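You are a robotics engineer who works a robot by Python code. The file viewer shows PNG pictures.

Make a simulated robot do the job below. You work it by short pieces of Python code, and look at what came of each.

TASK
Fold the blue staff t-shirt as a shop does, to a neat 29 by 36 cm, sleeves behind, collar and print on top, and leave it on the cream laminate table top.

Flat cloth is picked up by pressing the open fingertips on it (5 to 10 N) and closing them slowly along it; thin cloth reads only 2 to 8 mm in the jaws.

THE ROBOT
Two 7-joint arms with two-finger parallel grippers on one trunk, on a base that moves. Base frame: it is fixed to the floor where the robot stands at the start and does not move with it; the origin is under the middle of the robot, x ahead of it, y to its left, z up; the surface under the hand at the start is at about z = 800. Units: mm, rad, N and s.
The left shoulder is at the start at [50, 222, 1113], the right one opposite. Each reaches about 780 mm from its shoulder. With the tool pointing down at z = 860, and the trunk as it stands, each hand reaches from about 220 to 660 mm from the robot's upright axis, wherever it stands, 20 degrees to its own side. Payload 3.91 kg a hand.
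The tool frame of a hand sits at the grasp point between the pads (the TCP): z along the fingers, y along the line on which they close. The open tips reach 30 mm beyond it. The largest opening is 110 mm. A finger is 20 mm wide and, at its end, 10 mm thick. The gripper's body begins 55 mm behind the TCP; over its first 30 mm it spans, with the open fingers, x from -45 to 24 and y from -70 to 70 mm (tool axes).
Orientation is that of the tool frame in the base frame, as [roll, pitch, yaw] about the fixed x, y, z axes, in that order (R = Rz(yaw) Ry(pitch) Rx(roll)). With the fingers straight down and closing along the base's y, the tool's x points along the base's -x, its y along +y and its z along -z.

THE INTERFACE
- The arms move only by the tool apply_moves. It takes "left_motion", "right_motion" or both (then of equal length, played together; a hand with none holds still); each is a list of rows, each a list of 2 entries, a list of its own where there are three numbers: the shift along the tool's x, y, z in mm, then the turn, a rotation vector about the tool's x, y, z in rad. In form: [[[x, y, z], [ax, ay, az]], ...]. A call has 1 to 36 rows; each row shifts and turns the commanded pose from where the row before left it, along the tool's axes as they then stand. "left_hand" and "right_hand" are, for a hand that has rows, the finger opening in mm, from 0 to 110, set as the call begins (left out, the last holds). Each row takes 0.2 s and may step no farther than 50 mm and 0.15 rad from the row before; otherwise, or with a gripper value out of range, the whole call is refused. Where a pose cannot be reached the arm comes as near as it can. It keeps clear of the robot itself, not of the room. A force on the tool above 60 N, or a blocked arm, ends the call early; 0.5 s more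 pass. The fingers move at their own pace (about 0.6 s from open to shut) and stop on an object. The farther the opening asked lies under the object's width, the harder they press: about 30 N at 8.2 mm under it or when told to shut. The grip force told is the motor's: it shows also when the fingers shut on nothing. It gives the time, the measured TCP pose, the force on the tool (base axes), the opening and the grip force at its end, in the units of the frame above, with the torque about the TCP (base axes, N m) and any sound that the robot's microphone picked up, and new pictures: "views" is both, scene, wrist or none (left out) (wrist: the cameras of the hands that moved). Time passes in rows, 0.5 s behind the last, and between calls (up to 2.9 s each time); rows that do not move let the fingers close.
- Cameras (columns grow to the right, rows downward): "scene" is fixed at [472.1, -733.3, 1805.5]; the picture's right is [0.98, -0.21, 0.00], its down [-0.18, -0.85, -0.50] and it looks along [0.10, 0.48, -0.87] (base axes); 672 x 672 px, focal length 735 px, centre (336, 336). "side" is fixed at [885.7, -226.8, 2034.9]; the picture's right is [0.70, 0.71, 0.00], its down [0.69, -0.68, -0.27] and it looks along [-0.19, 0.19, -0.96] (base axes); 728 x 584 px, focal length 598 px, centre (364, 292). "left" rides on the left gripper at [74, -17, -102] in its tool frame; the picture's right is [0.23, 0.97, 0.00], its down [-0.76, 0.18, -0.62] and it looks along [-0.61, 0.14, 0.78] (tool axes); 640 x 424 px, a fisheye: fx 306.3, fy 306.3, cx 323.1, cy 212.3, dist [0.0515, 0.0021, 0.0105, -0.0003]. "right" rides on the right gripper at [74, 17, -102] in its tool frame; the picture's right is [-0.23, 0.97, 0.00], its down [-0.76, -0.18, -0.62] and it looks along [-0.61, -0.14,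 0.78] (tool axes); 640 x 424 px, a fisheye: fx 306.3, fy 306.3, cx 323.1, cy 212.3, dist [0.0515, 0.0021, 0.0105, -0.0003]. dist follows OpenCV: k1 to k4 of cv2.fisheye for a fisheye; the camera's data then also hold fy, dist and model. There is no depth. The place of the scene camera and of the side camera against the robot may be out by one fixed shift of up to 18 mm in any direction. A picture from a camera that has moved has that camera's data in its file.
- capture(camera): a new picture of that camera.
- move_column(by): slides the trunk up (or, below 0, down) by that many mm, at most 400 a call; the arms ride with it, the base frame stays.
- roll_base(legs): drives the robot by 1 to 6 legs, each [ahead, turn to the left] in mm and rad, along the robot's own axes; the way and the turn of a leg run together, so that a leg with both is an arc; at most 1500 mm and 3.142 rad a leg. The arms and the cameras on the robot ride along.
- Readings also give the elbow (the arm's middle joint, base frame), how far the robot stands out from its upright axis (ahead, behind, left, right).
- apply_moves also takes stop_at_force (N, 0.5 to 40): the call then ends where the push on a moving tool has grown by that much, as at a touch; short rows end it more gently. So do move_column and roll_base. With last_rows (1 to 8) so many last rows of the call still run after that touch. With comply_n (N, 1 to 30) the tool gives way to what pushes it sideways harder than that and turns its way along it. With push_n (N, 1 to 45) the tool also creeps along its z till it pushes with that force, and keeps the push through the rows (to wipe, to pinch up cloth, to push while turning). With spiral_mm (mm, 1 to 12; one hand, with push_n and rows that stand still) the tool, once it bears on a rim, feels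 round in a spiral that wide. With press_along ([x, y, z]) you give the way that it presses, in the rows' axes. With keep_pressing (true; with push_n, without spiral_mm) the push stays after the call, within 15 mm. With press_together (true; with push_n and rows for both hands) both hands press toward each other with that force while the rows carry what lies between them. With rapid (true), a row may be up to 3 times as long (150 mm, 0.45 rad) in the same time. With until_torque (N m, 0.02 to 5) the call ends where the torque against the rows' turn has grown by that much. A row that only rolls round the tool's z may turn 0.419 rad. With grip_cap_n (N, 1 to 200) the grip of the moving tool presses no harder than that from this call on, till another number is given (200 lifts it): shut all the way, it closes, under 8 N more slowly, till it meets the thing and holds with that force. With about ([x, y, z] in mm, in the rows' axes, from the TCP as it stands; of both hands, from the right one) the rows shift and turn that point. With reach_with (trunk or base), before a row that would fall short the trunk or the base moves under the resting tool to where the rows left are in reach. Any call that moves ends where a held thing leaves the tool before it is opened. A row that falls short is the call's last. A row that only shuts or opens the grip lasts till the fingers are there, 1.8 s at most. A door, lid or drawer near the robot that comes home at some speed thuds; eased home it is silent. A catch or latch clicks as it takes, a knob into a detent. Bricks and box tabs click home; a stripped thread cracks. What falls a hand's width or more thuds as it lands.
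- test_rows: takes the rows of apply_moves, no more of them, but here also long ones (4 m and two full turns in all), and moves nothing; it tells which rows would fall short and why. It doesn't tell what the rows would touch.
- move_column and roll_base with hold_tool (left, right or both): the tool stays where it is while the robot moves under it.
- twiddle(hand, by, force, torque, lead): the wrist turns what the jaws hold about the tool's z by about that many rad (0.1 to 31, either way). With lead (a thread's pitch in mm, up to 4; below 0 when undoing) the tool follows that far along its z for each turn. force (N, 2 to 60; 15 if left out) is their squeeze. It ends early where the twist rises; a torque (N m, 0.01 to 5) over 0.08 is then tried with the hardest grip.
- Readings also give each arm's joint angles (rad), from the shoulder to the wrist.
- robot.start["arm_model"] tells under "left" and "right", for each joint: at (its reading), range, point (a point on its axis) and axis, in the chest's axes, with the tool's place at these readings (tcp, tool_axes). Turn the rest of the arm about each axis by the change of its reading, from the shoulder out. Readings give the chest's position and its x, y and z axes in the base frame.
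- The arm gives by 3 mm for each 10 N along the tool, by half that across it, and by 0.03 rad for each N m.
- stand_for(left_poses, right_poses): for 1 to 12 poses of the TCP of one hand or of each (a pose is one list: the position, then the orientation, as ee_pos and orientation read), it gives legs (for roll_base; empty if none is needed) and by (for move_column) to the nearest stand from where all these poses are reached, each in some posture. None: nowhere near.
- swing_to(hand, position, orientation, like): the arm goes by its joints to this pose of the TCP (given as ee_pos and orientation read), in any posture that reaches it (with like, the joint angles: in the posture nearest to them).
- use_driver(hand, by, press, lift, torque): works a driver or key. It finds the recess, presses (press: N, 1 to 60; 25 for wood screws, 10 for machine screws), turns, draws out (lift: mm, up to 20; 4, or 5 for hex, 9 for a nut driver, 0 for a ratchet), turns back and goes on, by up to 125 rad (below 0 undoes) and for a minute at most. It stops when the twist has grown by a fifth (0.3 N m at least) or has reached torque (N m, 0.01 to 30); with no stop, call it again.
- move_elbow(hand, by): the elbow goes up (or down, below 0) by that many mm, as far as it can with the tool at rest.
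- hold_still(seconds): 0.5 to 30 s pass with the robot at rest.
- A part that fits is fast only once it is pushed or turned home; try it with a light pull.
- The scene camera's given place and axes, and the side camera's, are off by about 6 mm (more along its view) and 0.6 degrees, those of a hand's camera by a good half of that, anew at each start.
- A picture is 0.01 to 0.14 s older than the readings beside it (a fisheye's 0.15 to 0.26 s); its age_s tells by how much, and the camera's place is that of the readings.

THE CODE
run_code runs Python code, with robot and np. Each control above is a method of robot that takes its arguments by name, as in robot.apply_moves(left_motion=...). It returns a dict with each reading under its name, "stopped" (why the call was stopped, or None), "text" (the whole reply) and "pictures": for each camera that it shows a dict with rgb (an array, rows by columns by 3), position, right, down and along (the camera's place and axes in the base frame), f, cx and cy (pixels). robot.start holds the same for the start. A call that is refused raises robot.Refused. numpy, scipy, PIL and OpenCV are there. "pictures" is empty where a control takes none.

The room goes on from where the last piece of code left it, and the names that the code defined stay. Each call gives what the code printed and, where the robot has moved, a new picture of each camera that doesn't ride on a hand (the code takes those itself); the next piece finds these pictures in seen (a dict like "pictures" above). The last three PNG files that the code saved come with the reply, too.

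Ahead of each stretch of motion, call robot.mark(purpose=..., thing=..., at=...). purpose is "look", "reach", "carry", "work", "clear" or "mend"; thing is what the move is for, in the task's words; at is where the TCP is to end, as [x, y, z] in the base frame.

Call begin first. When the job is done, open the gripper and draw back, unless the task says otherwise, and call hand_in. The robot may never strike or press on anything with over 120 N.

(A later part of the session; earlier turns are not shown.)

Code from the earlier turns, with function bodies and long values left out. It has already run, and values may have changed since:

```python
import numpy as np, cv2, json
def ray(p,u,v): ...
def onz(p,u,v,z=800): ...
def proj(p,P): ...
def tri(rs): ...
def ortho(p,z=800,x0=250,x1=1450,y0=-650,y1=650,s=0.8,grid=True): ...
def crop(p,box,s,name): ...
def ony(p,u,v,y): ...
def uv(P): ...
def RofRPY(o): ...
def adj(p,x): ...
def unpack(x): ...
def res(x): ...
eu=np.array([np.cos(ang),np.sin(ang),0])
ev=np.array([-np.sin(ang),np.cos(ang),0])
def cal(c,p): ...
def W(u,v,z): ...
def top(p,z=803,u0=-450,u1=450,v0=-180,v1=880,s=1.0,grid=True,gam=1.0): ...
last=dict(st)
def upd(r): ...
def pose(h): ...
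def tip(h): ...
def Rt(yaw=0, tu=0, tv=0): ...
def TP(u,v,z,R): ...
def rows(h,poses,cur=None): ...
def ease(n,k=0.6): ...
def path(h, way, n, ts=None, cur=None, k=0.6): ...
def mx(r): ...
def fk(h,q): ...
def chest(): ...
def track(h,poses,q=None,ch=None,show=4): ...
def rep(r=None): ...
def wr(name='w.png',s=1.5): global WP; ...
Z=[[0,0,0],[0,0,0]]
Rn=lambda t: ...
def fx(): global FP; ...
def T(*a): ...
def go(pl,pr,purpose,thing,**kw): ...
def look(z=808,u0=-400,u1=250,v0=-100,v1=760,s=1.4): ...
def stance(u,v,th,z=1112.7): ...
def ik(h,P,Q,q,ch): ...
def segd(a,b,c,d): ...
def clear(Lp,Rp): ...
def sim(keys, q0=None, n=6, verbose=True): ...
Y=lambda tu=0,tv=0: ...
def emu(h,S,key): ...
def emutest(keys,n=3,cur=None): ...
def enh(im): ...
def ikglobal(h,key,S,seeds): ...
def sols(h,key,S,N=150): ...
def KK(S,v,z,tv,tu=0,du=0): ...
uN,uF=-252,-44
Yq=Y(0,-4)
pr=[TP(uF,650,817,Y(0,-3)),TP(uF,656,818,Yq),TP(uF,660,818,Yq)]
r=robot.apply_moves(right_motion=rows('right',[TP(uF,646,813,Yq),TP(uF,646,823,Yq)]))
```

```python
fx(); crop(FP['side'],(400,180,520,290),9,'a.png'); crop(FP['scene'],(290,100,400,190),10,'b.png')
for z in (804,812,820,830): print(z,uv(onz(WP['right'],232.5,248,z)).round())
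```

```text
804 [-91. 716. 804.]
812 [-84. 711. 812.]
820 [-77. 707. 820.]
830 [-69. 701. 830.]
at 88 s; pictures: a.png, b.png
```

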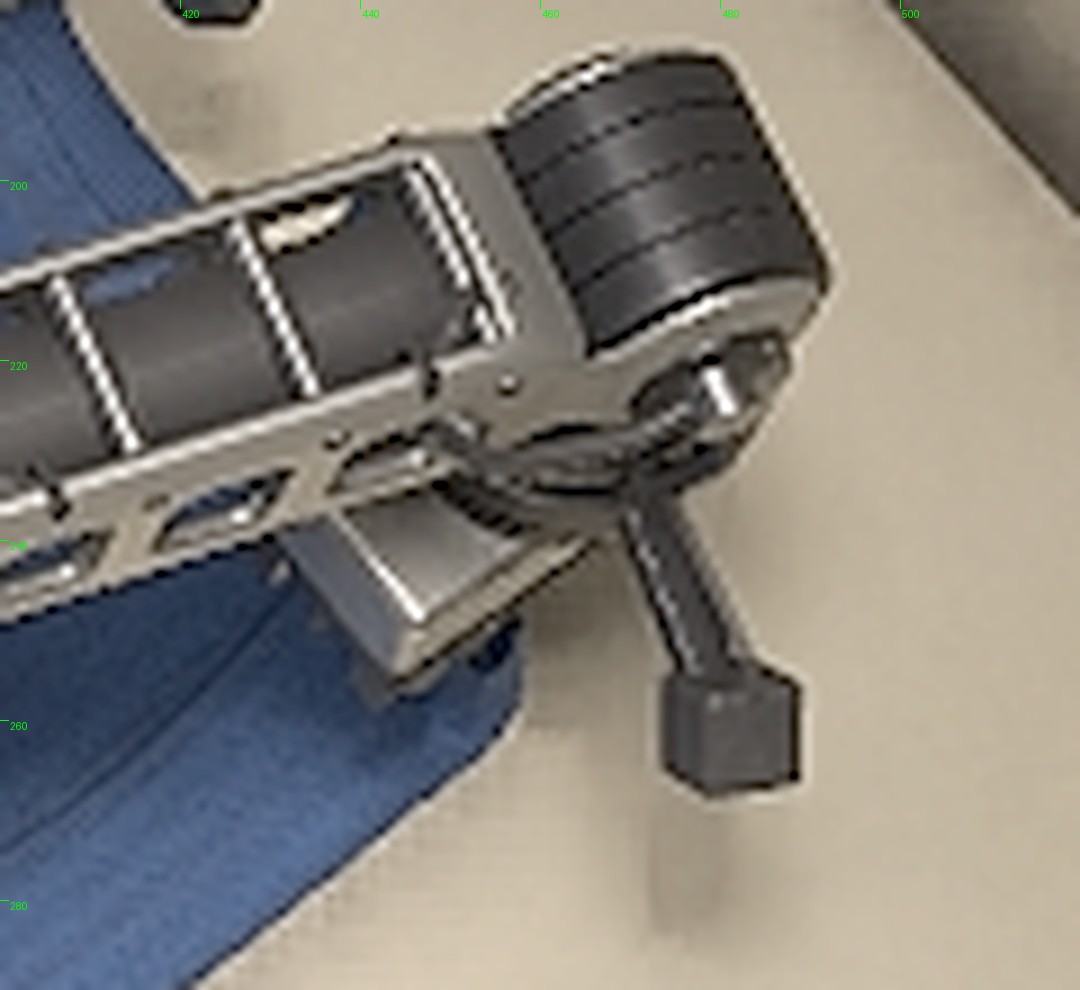

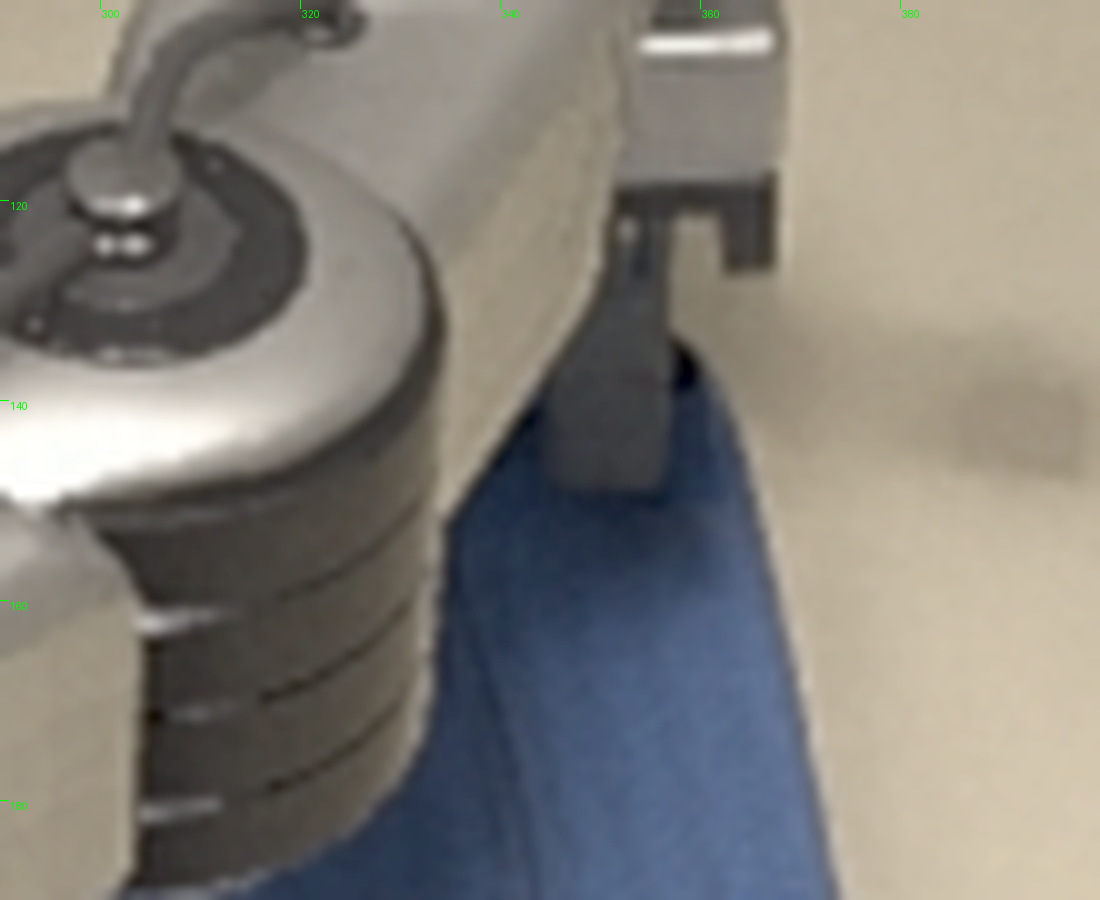

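```python
Yq=Y(0,-3)
pr=[TP(uF,650,817,Yq),TP(uF,655,816,Yq),TP(uF,657,816,Yq)]
robot.mark(purpose='mend',thing='blue staff t-shirt (grip the far shoulder anew)',at=W(uF,657,833).round().tolist())
r=robot.apply_moves(right_motion=rows('right',pr),right_hand=44); rep(r)
wr(); top(WP['right'],z=805,u0=-130,u1=50,v0=580,v1=760,s=4,gam=.6).save('a.png'); crop(WP['right'],(200,70,420,290),5,'b.png')
print(last['right_wrist_torque'])
```

```text
stopped: None | clock 89.4
left tip [-251.3  641.2  803.5] F [-2.7 -2.8 13.7] w 6.9 g 20.0 elbow [-527.  714. 1080.] q [ 1.47  0.07 -1.74  1.25 -1.58  1.36  0.3 ]
right tip [-44.2 657.3 815.6] F [-1.  -3.  -0.1] w 43.8 g 0.0 elbow [-147.  402. 1073.] q [ 1.44  0.23 -1.59  0.6   1.52 -1.49 -1.87]
base [-573.  309.    0.] heading 51.2 chest [153.8, -61.0, 1112.4] out [670.0, 290.0, 290.0, 330.0]
[0.25, -0.31, -0.04]
at 89 s; pictures: scene, side, w.png, a.png, b.png
```

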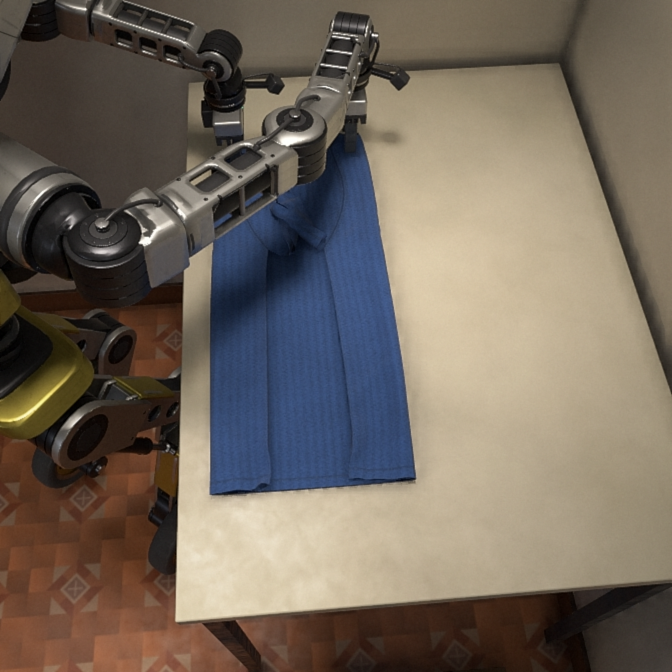

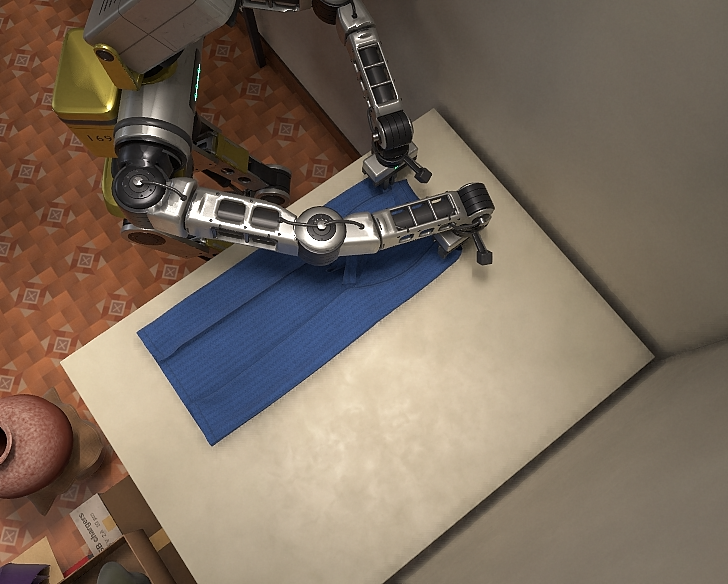

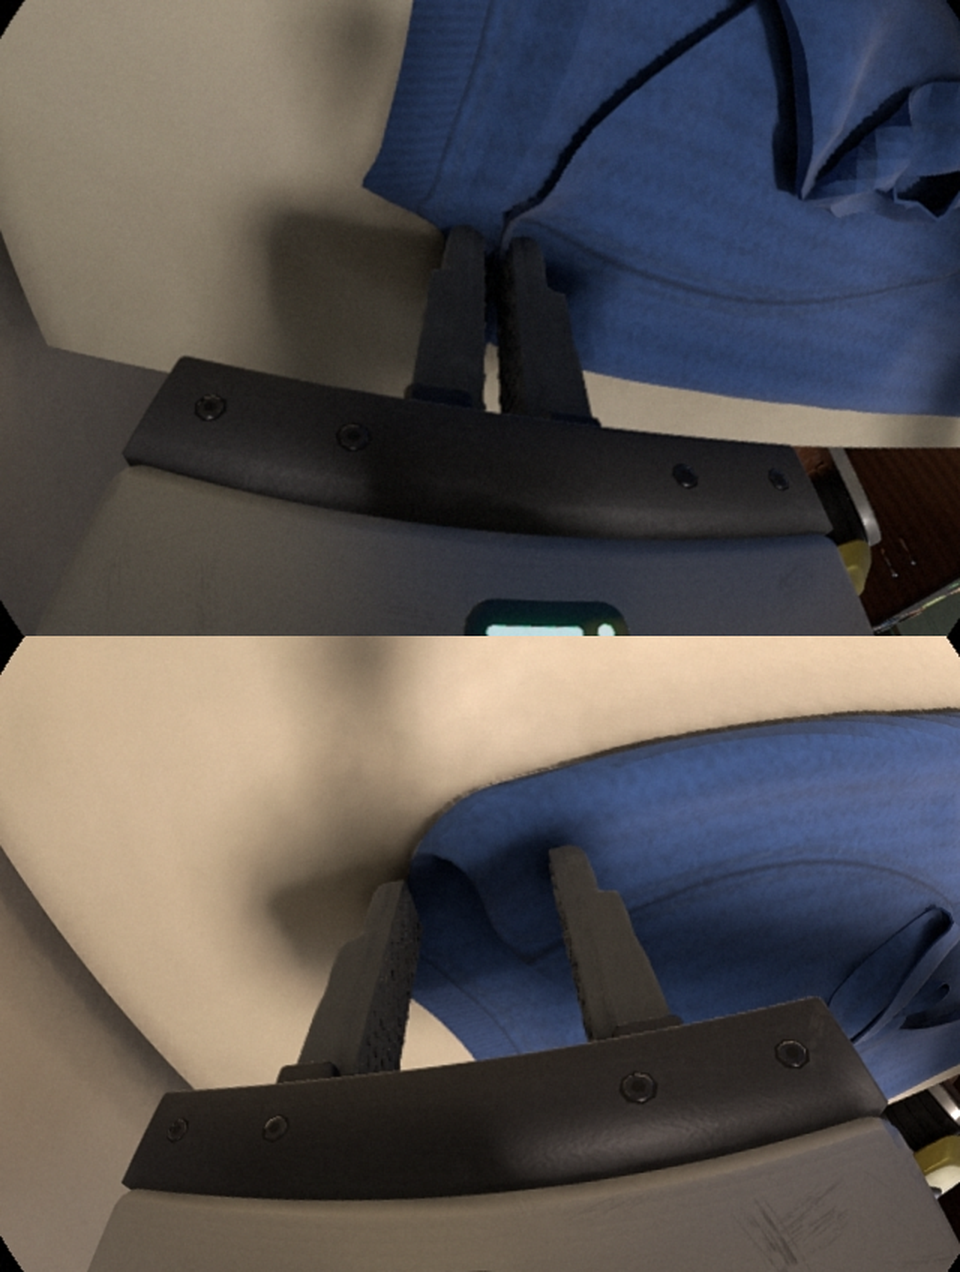

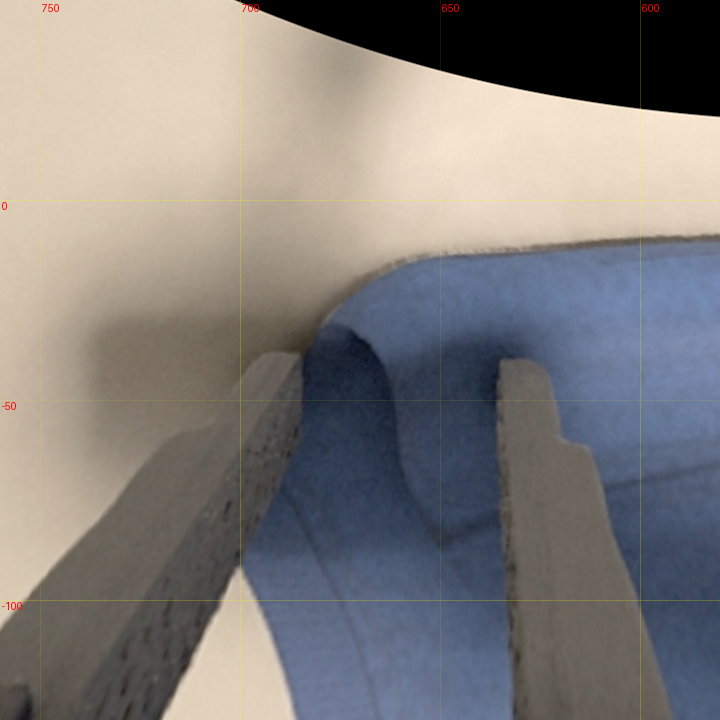

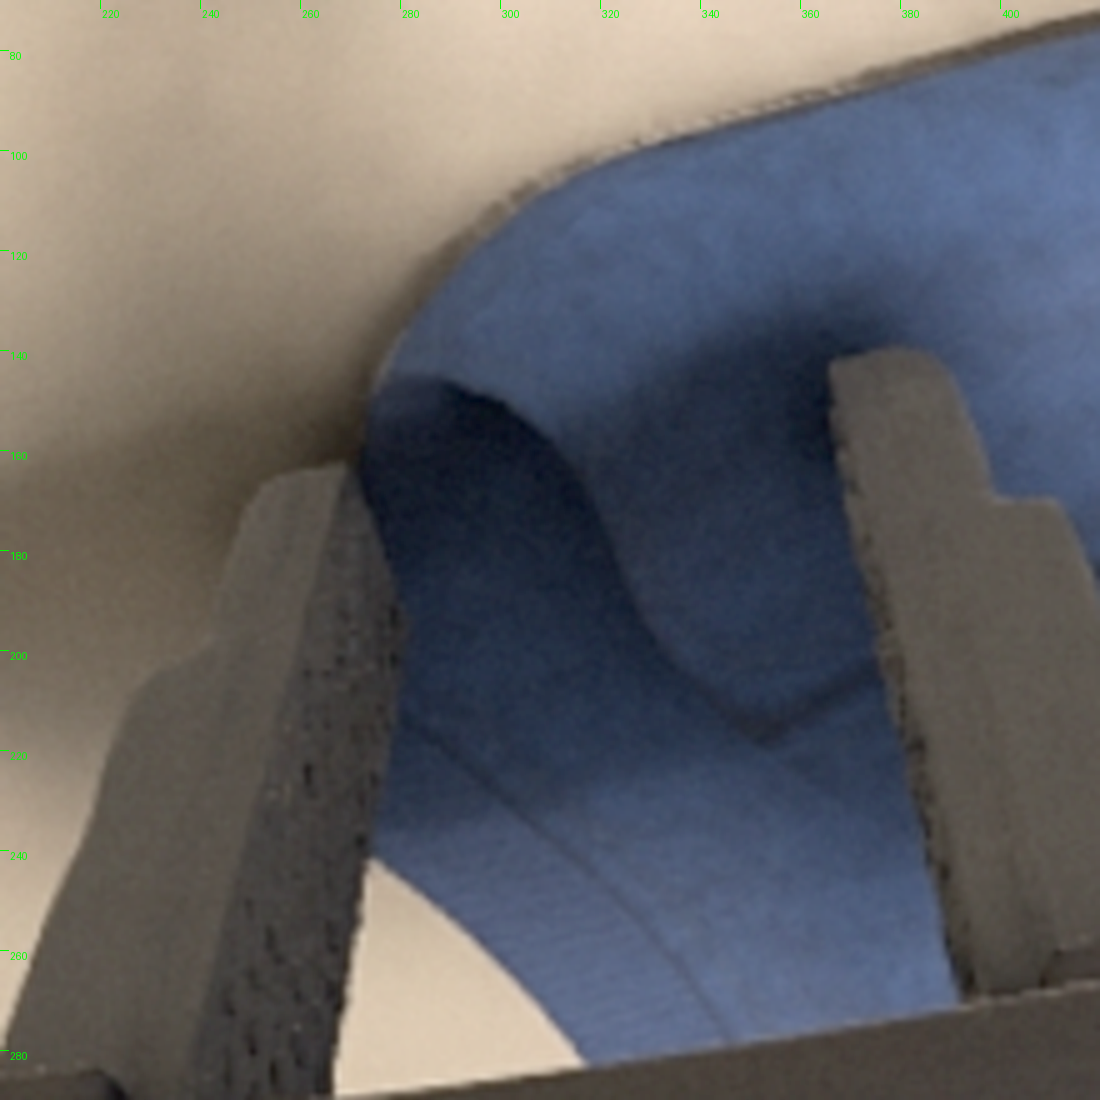

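```python
uF=-55
r=robot.apply_moves(right_motion=rows('right',[TP(-51,658,817,Yq),TP(uF,658,815,Yq)])+[Z],); upd(r)
f0,t0=np.array(r['right_ft_force']),np.array(r['right_wrist_torque'])
r=robot.apply_moves(right_motion=rows('right',[TP(uF,658,810,Yq),TP(uF,658,807,Yq)])+[Z]*5,push_n=10); rep(r)
def bal(r):
    f=np.array(r['right_ft_force'])-f0; t=np.array(r['right_wrist_torque'])-t0
    print('dF',f.round(1),'dT',t.round(2),'load centre along v [mm]',round(1000*((t@eu)-0.03*(f@ev))/f[2]))
bal(r); wr(); crop(WP['right'],(200,70,420,290),5,'b.png')
```

```text
stopped: None | clock 91.7
left tip [-251.5  641.1  803.5] F [-1.4 -2.6 13.1] w 6.9 g 19.7 elbow [-527.  714. 1080.] q [ 1.47  0.07 -1.74  1.25 -1.58  1.36  0.3 ]
right tip [-55.7 658.8 803.3] F [-0.7 -3.8  9.7] w 43.8 g 0.3 elbow [-147.  400. 1066.] q [ 1.41  0.23 -1.58  0.65  1.5  -1.47 -1.83]
base [-573.  309.    0.] heading 51.2 chest [153.3, -61.4, 1112.4] out [660.0, 290.0, 290.0, 330.0]
dF [ 0.  -2.1  9.5] dT [0.2  0.12 0.13] load centre along v [mm] 26
at 92 s; pictures: scene, side, w.png, b.png
```

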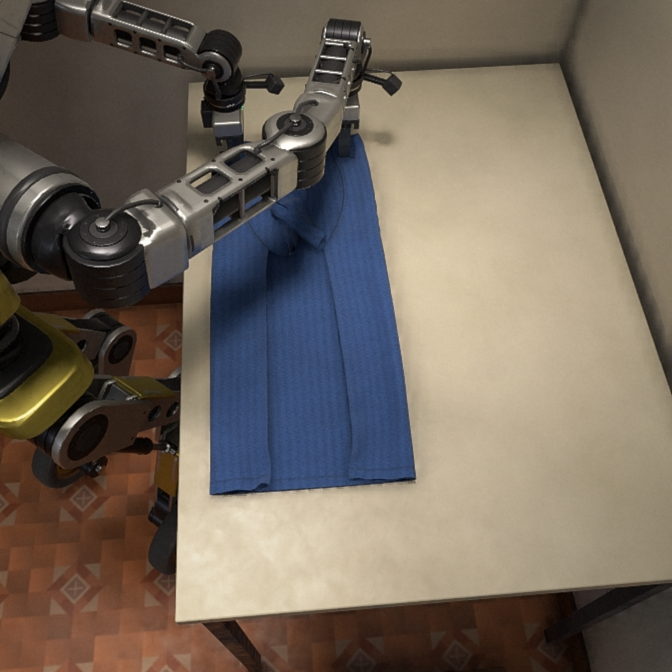

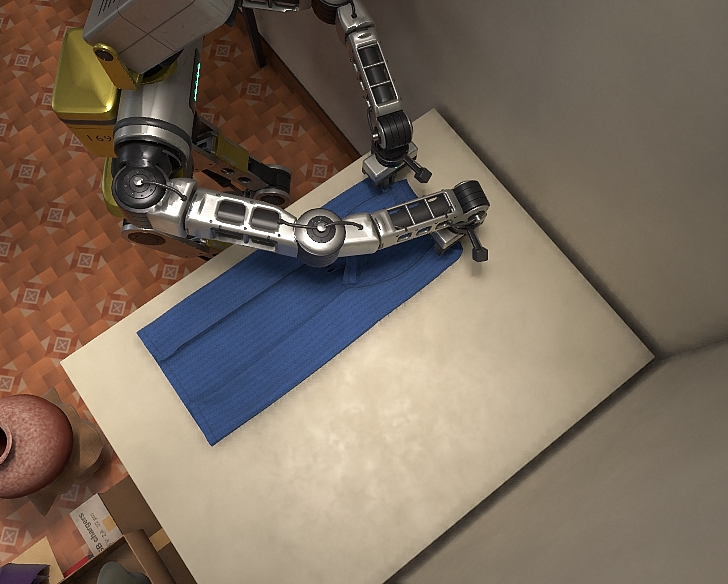

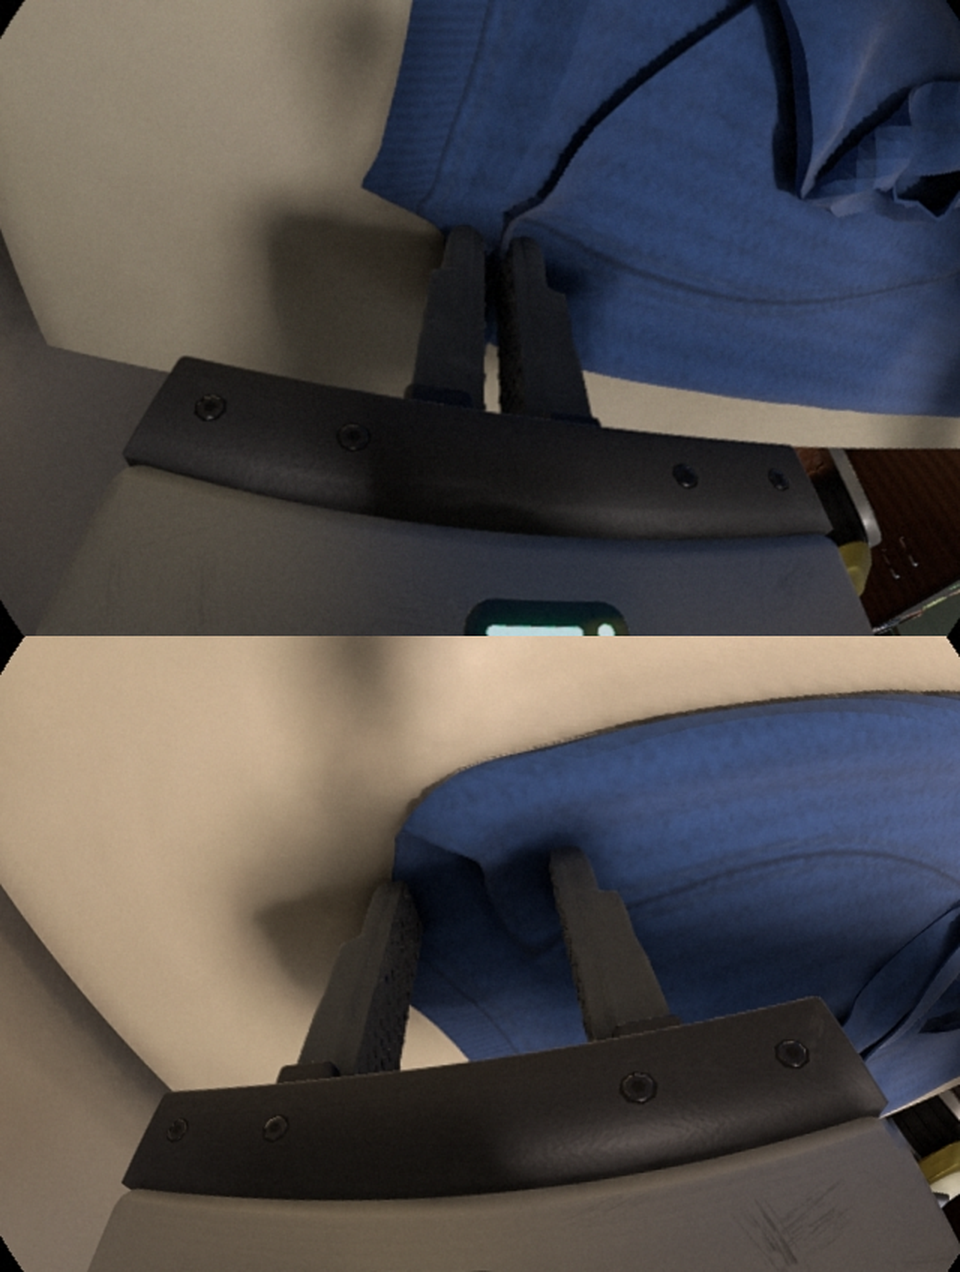

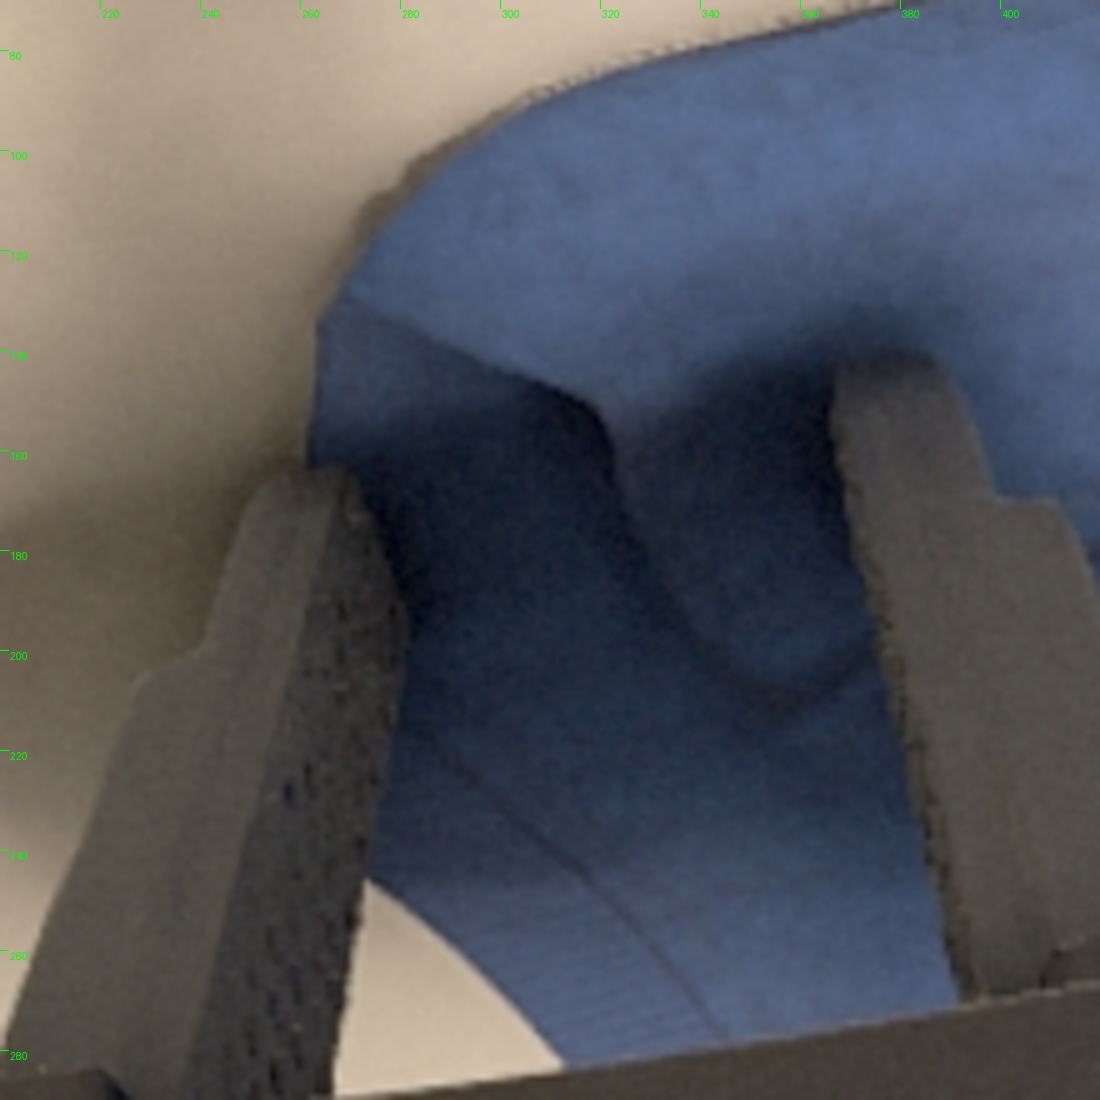

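```python
R=pose('right')[1]; print('tilt now',np.degrees(np.arcsin(R[:,2]@ev)).round(2))
w=(R.T@(eu*np.radians(0.8))).tolist()
r=robot.apply_moves(right_motion=[[[0,0,0],w]]+[Z]*3,about=[0,0,30],push_n=11); rep(r); bal(r)
R=pose('right')[1]; print('tilt now',np.degrees(np.arcsin(R[:,2]@ev)).round(2))
```

```text
tilt now -2.78
stopped: None | clock 92.7
left tip [-251.4  641.2  803.5] F [-1.  -2.7 12.8] w 6.9 g 19.5 elbow [-527.  714. 1080.] q [ 1.47  0.07 -1.74  1.25 -1.58  1.36  0.3 ]
right tip [-55.6 658.6 803.2] F [ 0.6 -2.9 10.7] w 43.9 g 0.5 elbow [-143.  396. 1066.] q [ 1.41  0.25 -1.58  0.68  1.5  -1.46 -1.81]
base [-573.  309.    0.] heading 51.2 chest [153.1, -61.3, 1112.5] out [660.0, 290.0, 290.0, 340.0]
dF [ 1.3 -1.2 10.5] dT [0.09 0.24 0.11] load centre along v [mm] 8
tilt now -2.21
at 93 s; pictures: scene, side
```

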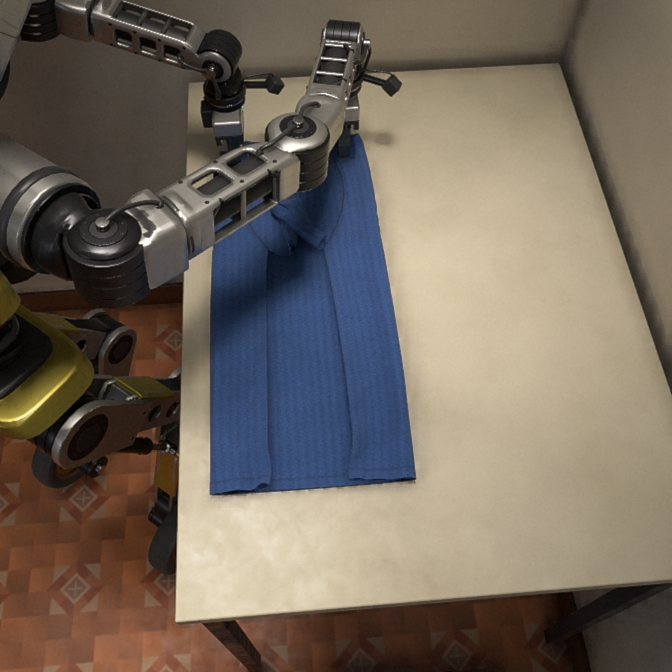

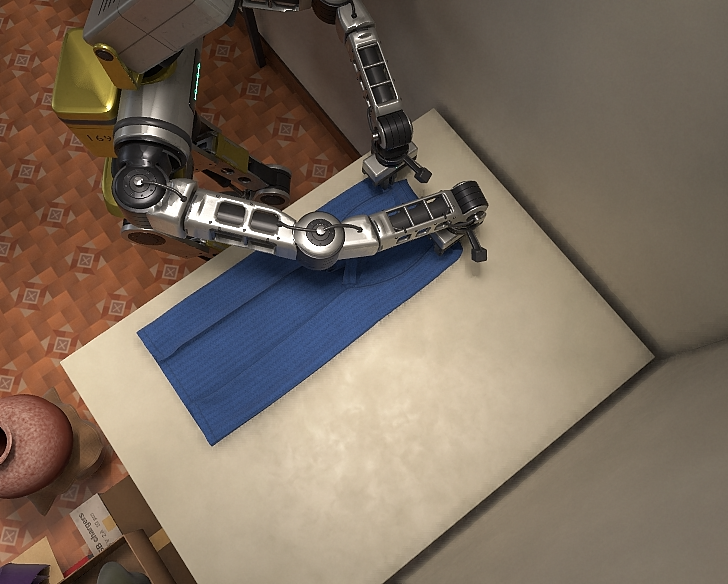

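```python
R=pose('right')[1]; w=(R.T@(-eu*np.radians(0.35))).tolist()
r=robot.apply_moves(right_motion=[[[0,0,0],w]]*2+[Z],about=[0,0,30],push_n=11,right_hand=28,grip_cap_n=25); rep(r); bal(r)
wr(); crop(WP['right'],(200,70,420,290),5,'b.png'); top(WP['right'],z=805,u0=-130,u1=50,v0=580,v1=760,s=4,gam=.6).save('a.png')
```

```text
stopped: None | clock 93.6
left tip [-251.5  641.1  803.6] F [-0.9 -2.2 12.6] w 6.8 g 20.1 elbow [-527.  714. 1080.] q [ 1.47  0.07 -1.74  1.25 -1.58  1.36  0.3 ]
right tip [-55.7 658.2 803.3] F [-0.9 -4.7 10. ] w 26.9 g 2.2 elbow [-147.  400. 1066.] q [ 1.41  0.23 -1.58  0.65  1.5  -1.47 -1.83]
base [-573.  309.    0.] heading 51.2 chest [153.2, -61.6, 1112.4] out [660.0, 290.0, 290.0, 330.0]
dF [-0.2 -3.   9.8] dT [-0.11  0.15  0.12] load centre along v [mm] -4
at 94 s; pictures: scene, side, w.png, b.png, a.png
```

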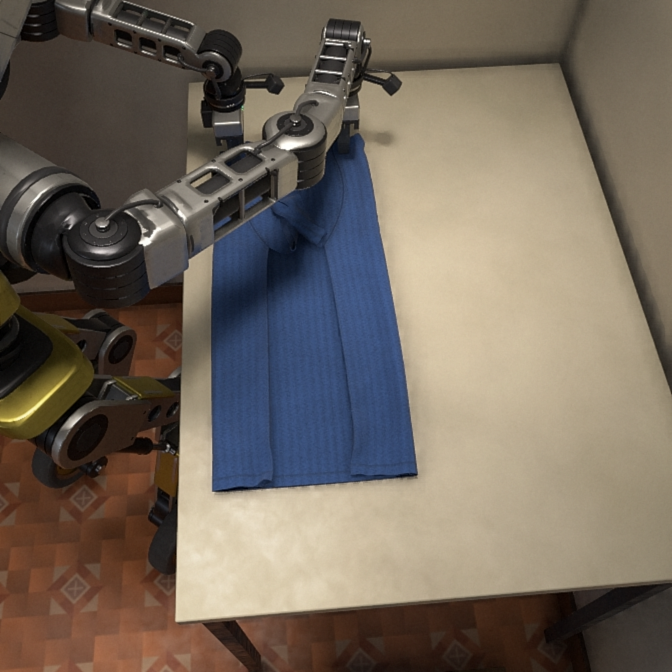

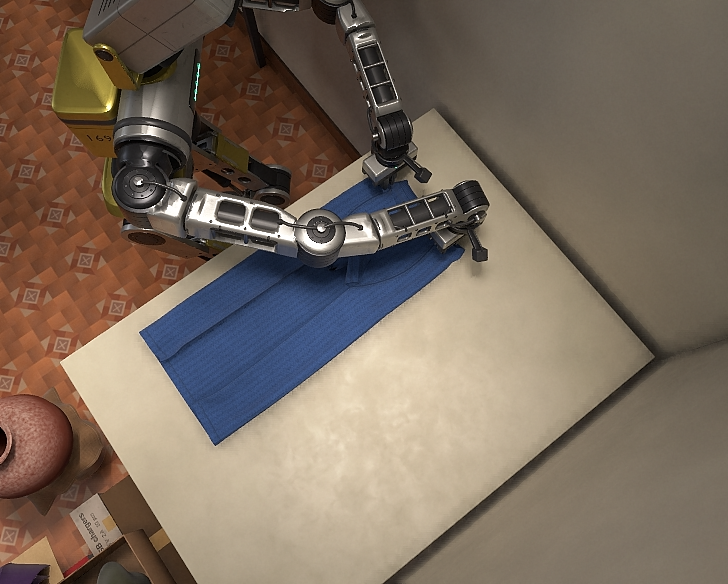

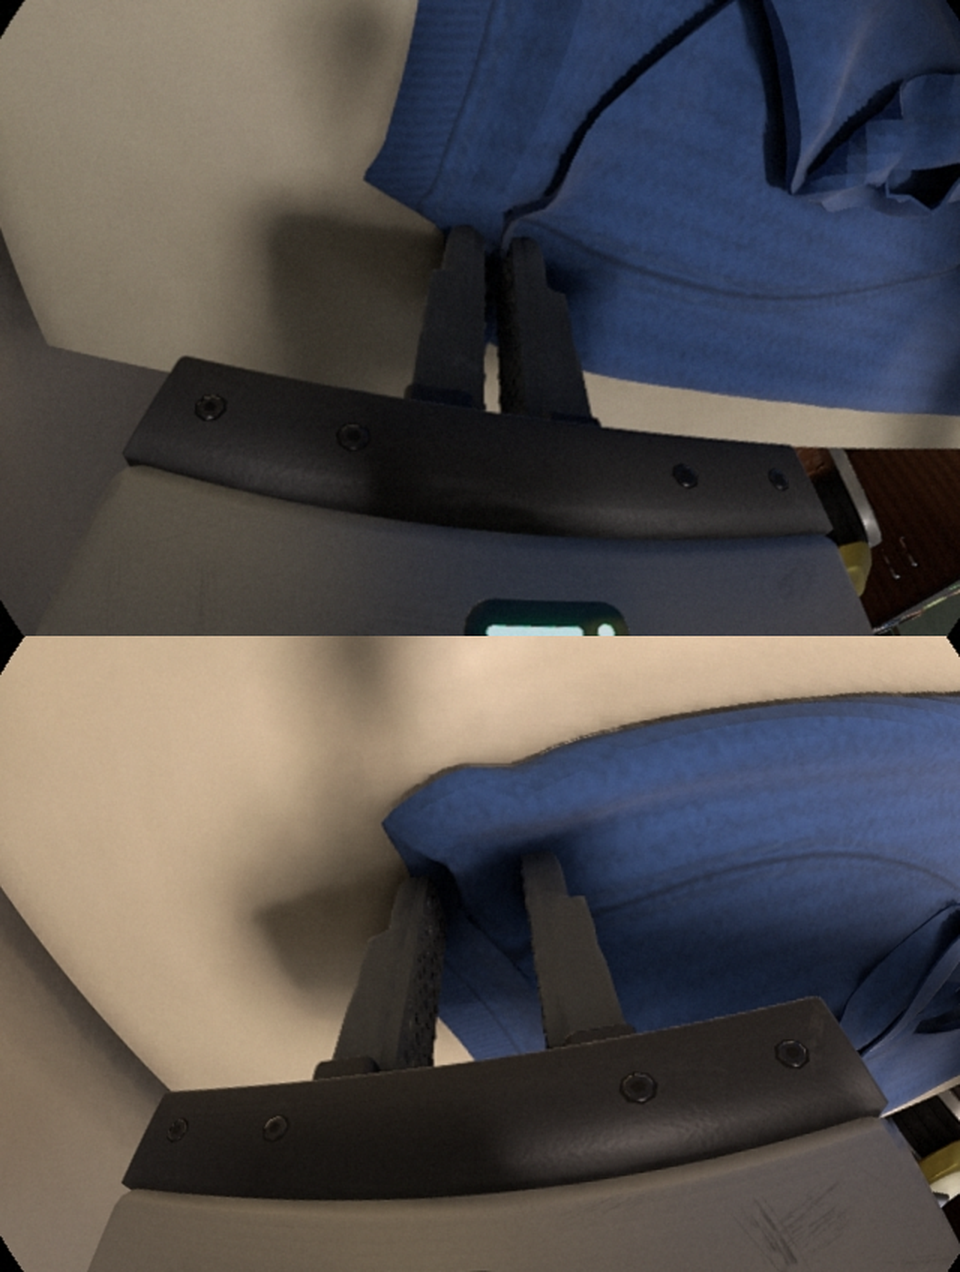

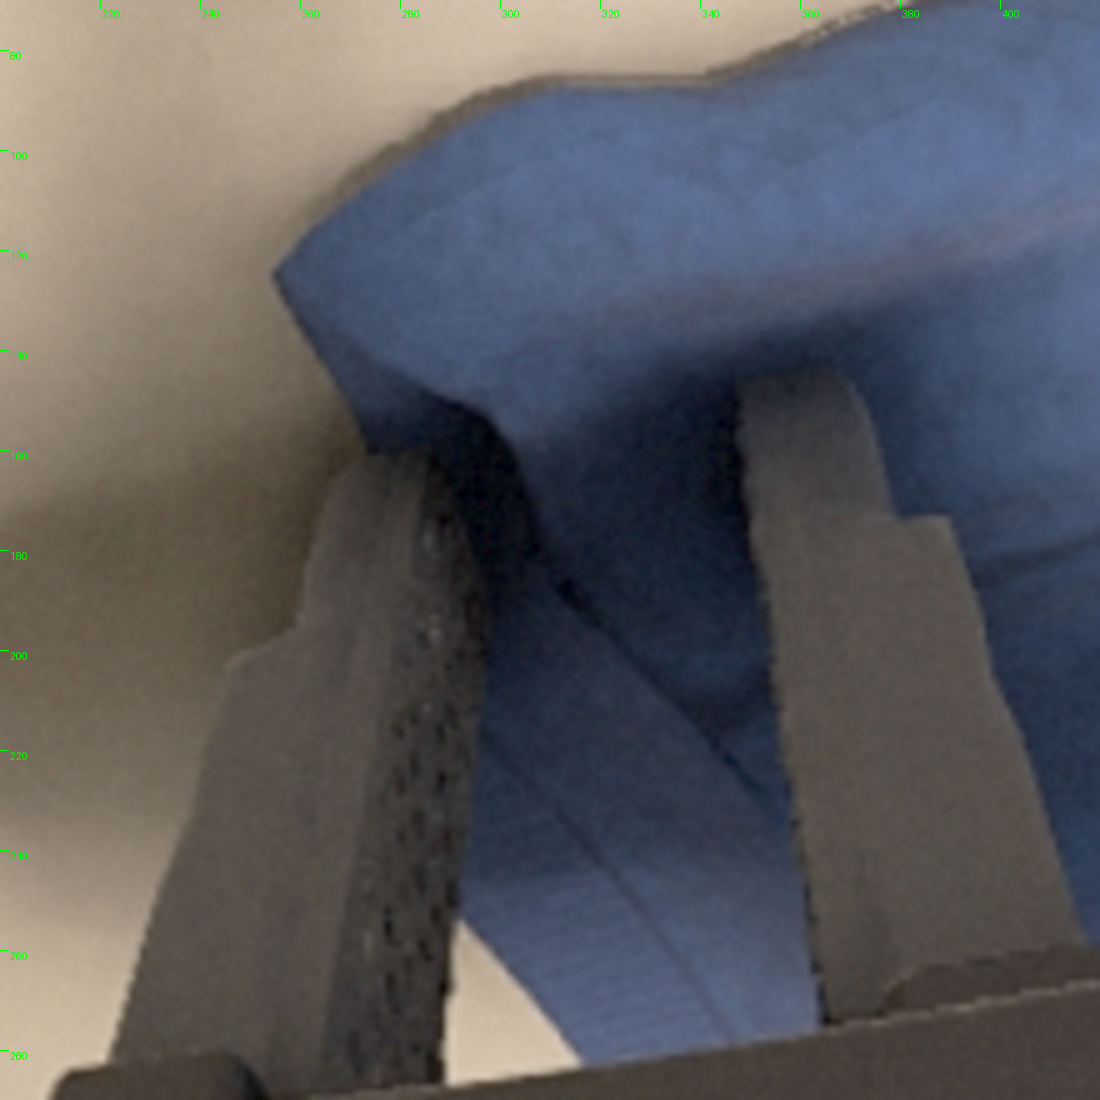

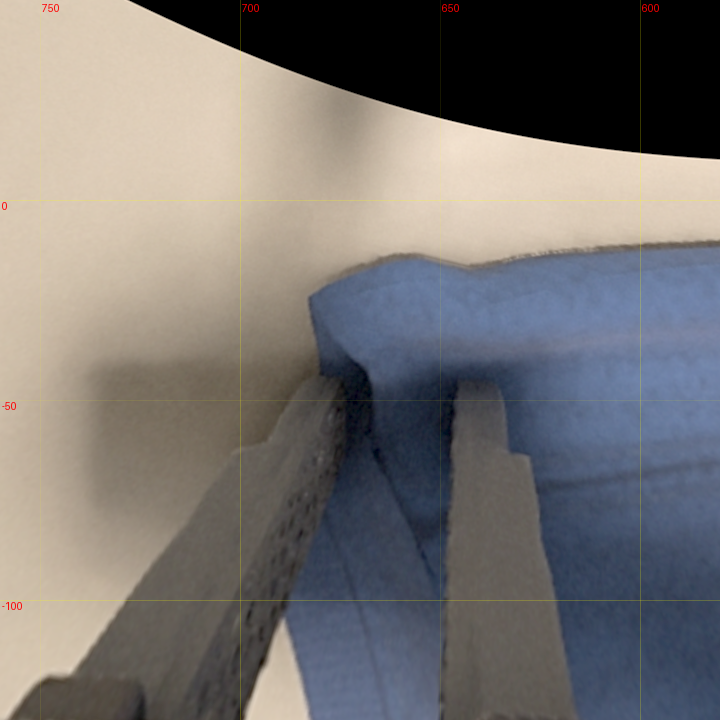

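```python
R=pose('right')[1]; w=(R.T@(-eu*np.radians(0.4))).tolist()
r=robot.apply_moves(right_motion=[[[0,0,0],w]]*3+[Z]*3,about=[0,0,30],push_n=10,right_hand=0,grip_cap_n=25); rep(r)
wr(); crop(WP['right'],(200,70,420,290),5,'b.png'); fx(); top(FP['side'],z=806,u0=-400,u1=150,v0=-60,v1=800,s=1.4,gam=.8).save('a.png')
```

```text
stopped: None | clock 95.0
left tip [-251.4  641.2  803.6] F [-1.2 -2.5 12.4] w 6.8 g 19.7 elbow [-527.  714. 1080.] q [ 1.47  0.07 -1.74  1.25 -1.58  1.36  0.3 ]
right tip [-55.4 658.6 804.2] F [-2.6 -4.   8.5] w 4.2 g 27.7 elbow [-154.  408. 1066.] q [ 1.42  0.2  -1.58  0.58  1.5  -1.49 -1.86]
base [-573.  309.    0.] heading 51.2 chest [153.1, -61.4, 1112.4] out [660.0, 290.0, 290.0, 320.0]
at 95 s; pictures: scene, side, w.png, b.png, a.png
```

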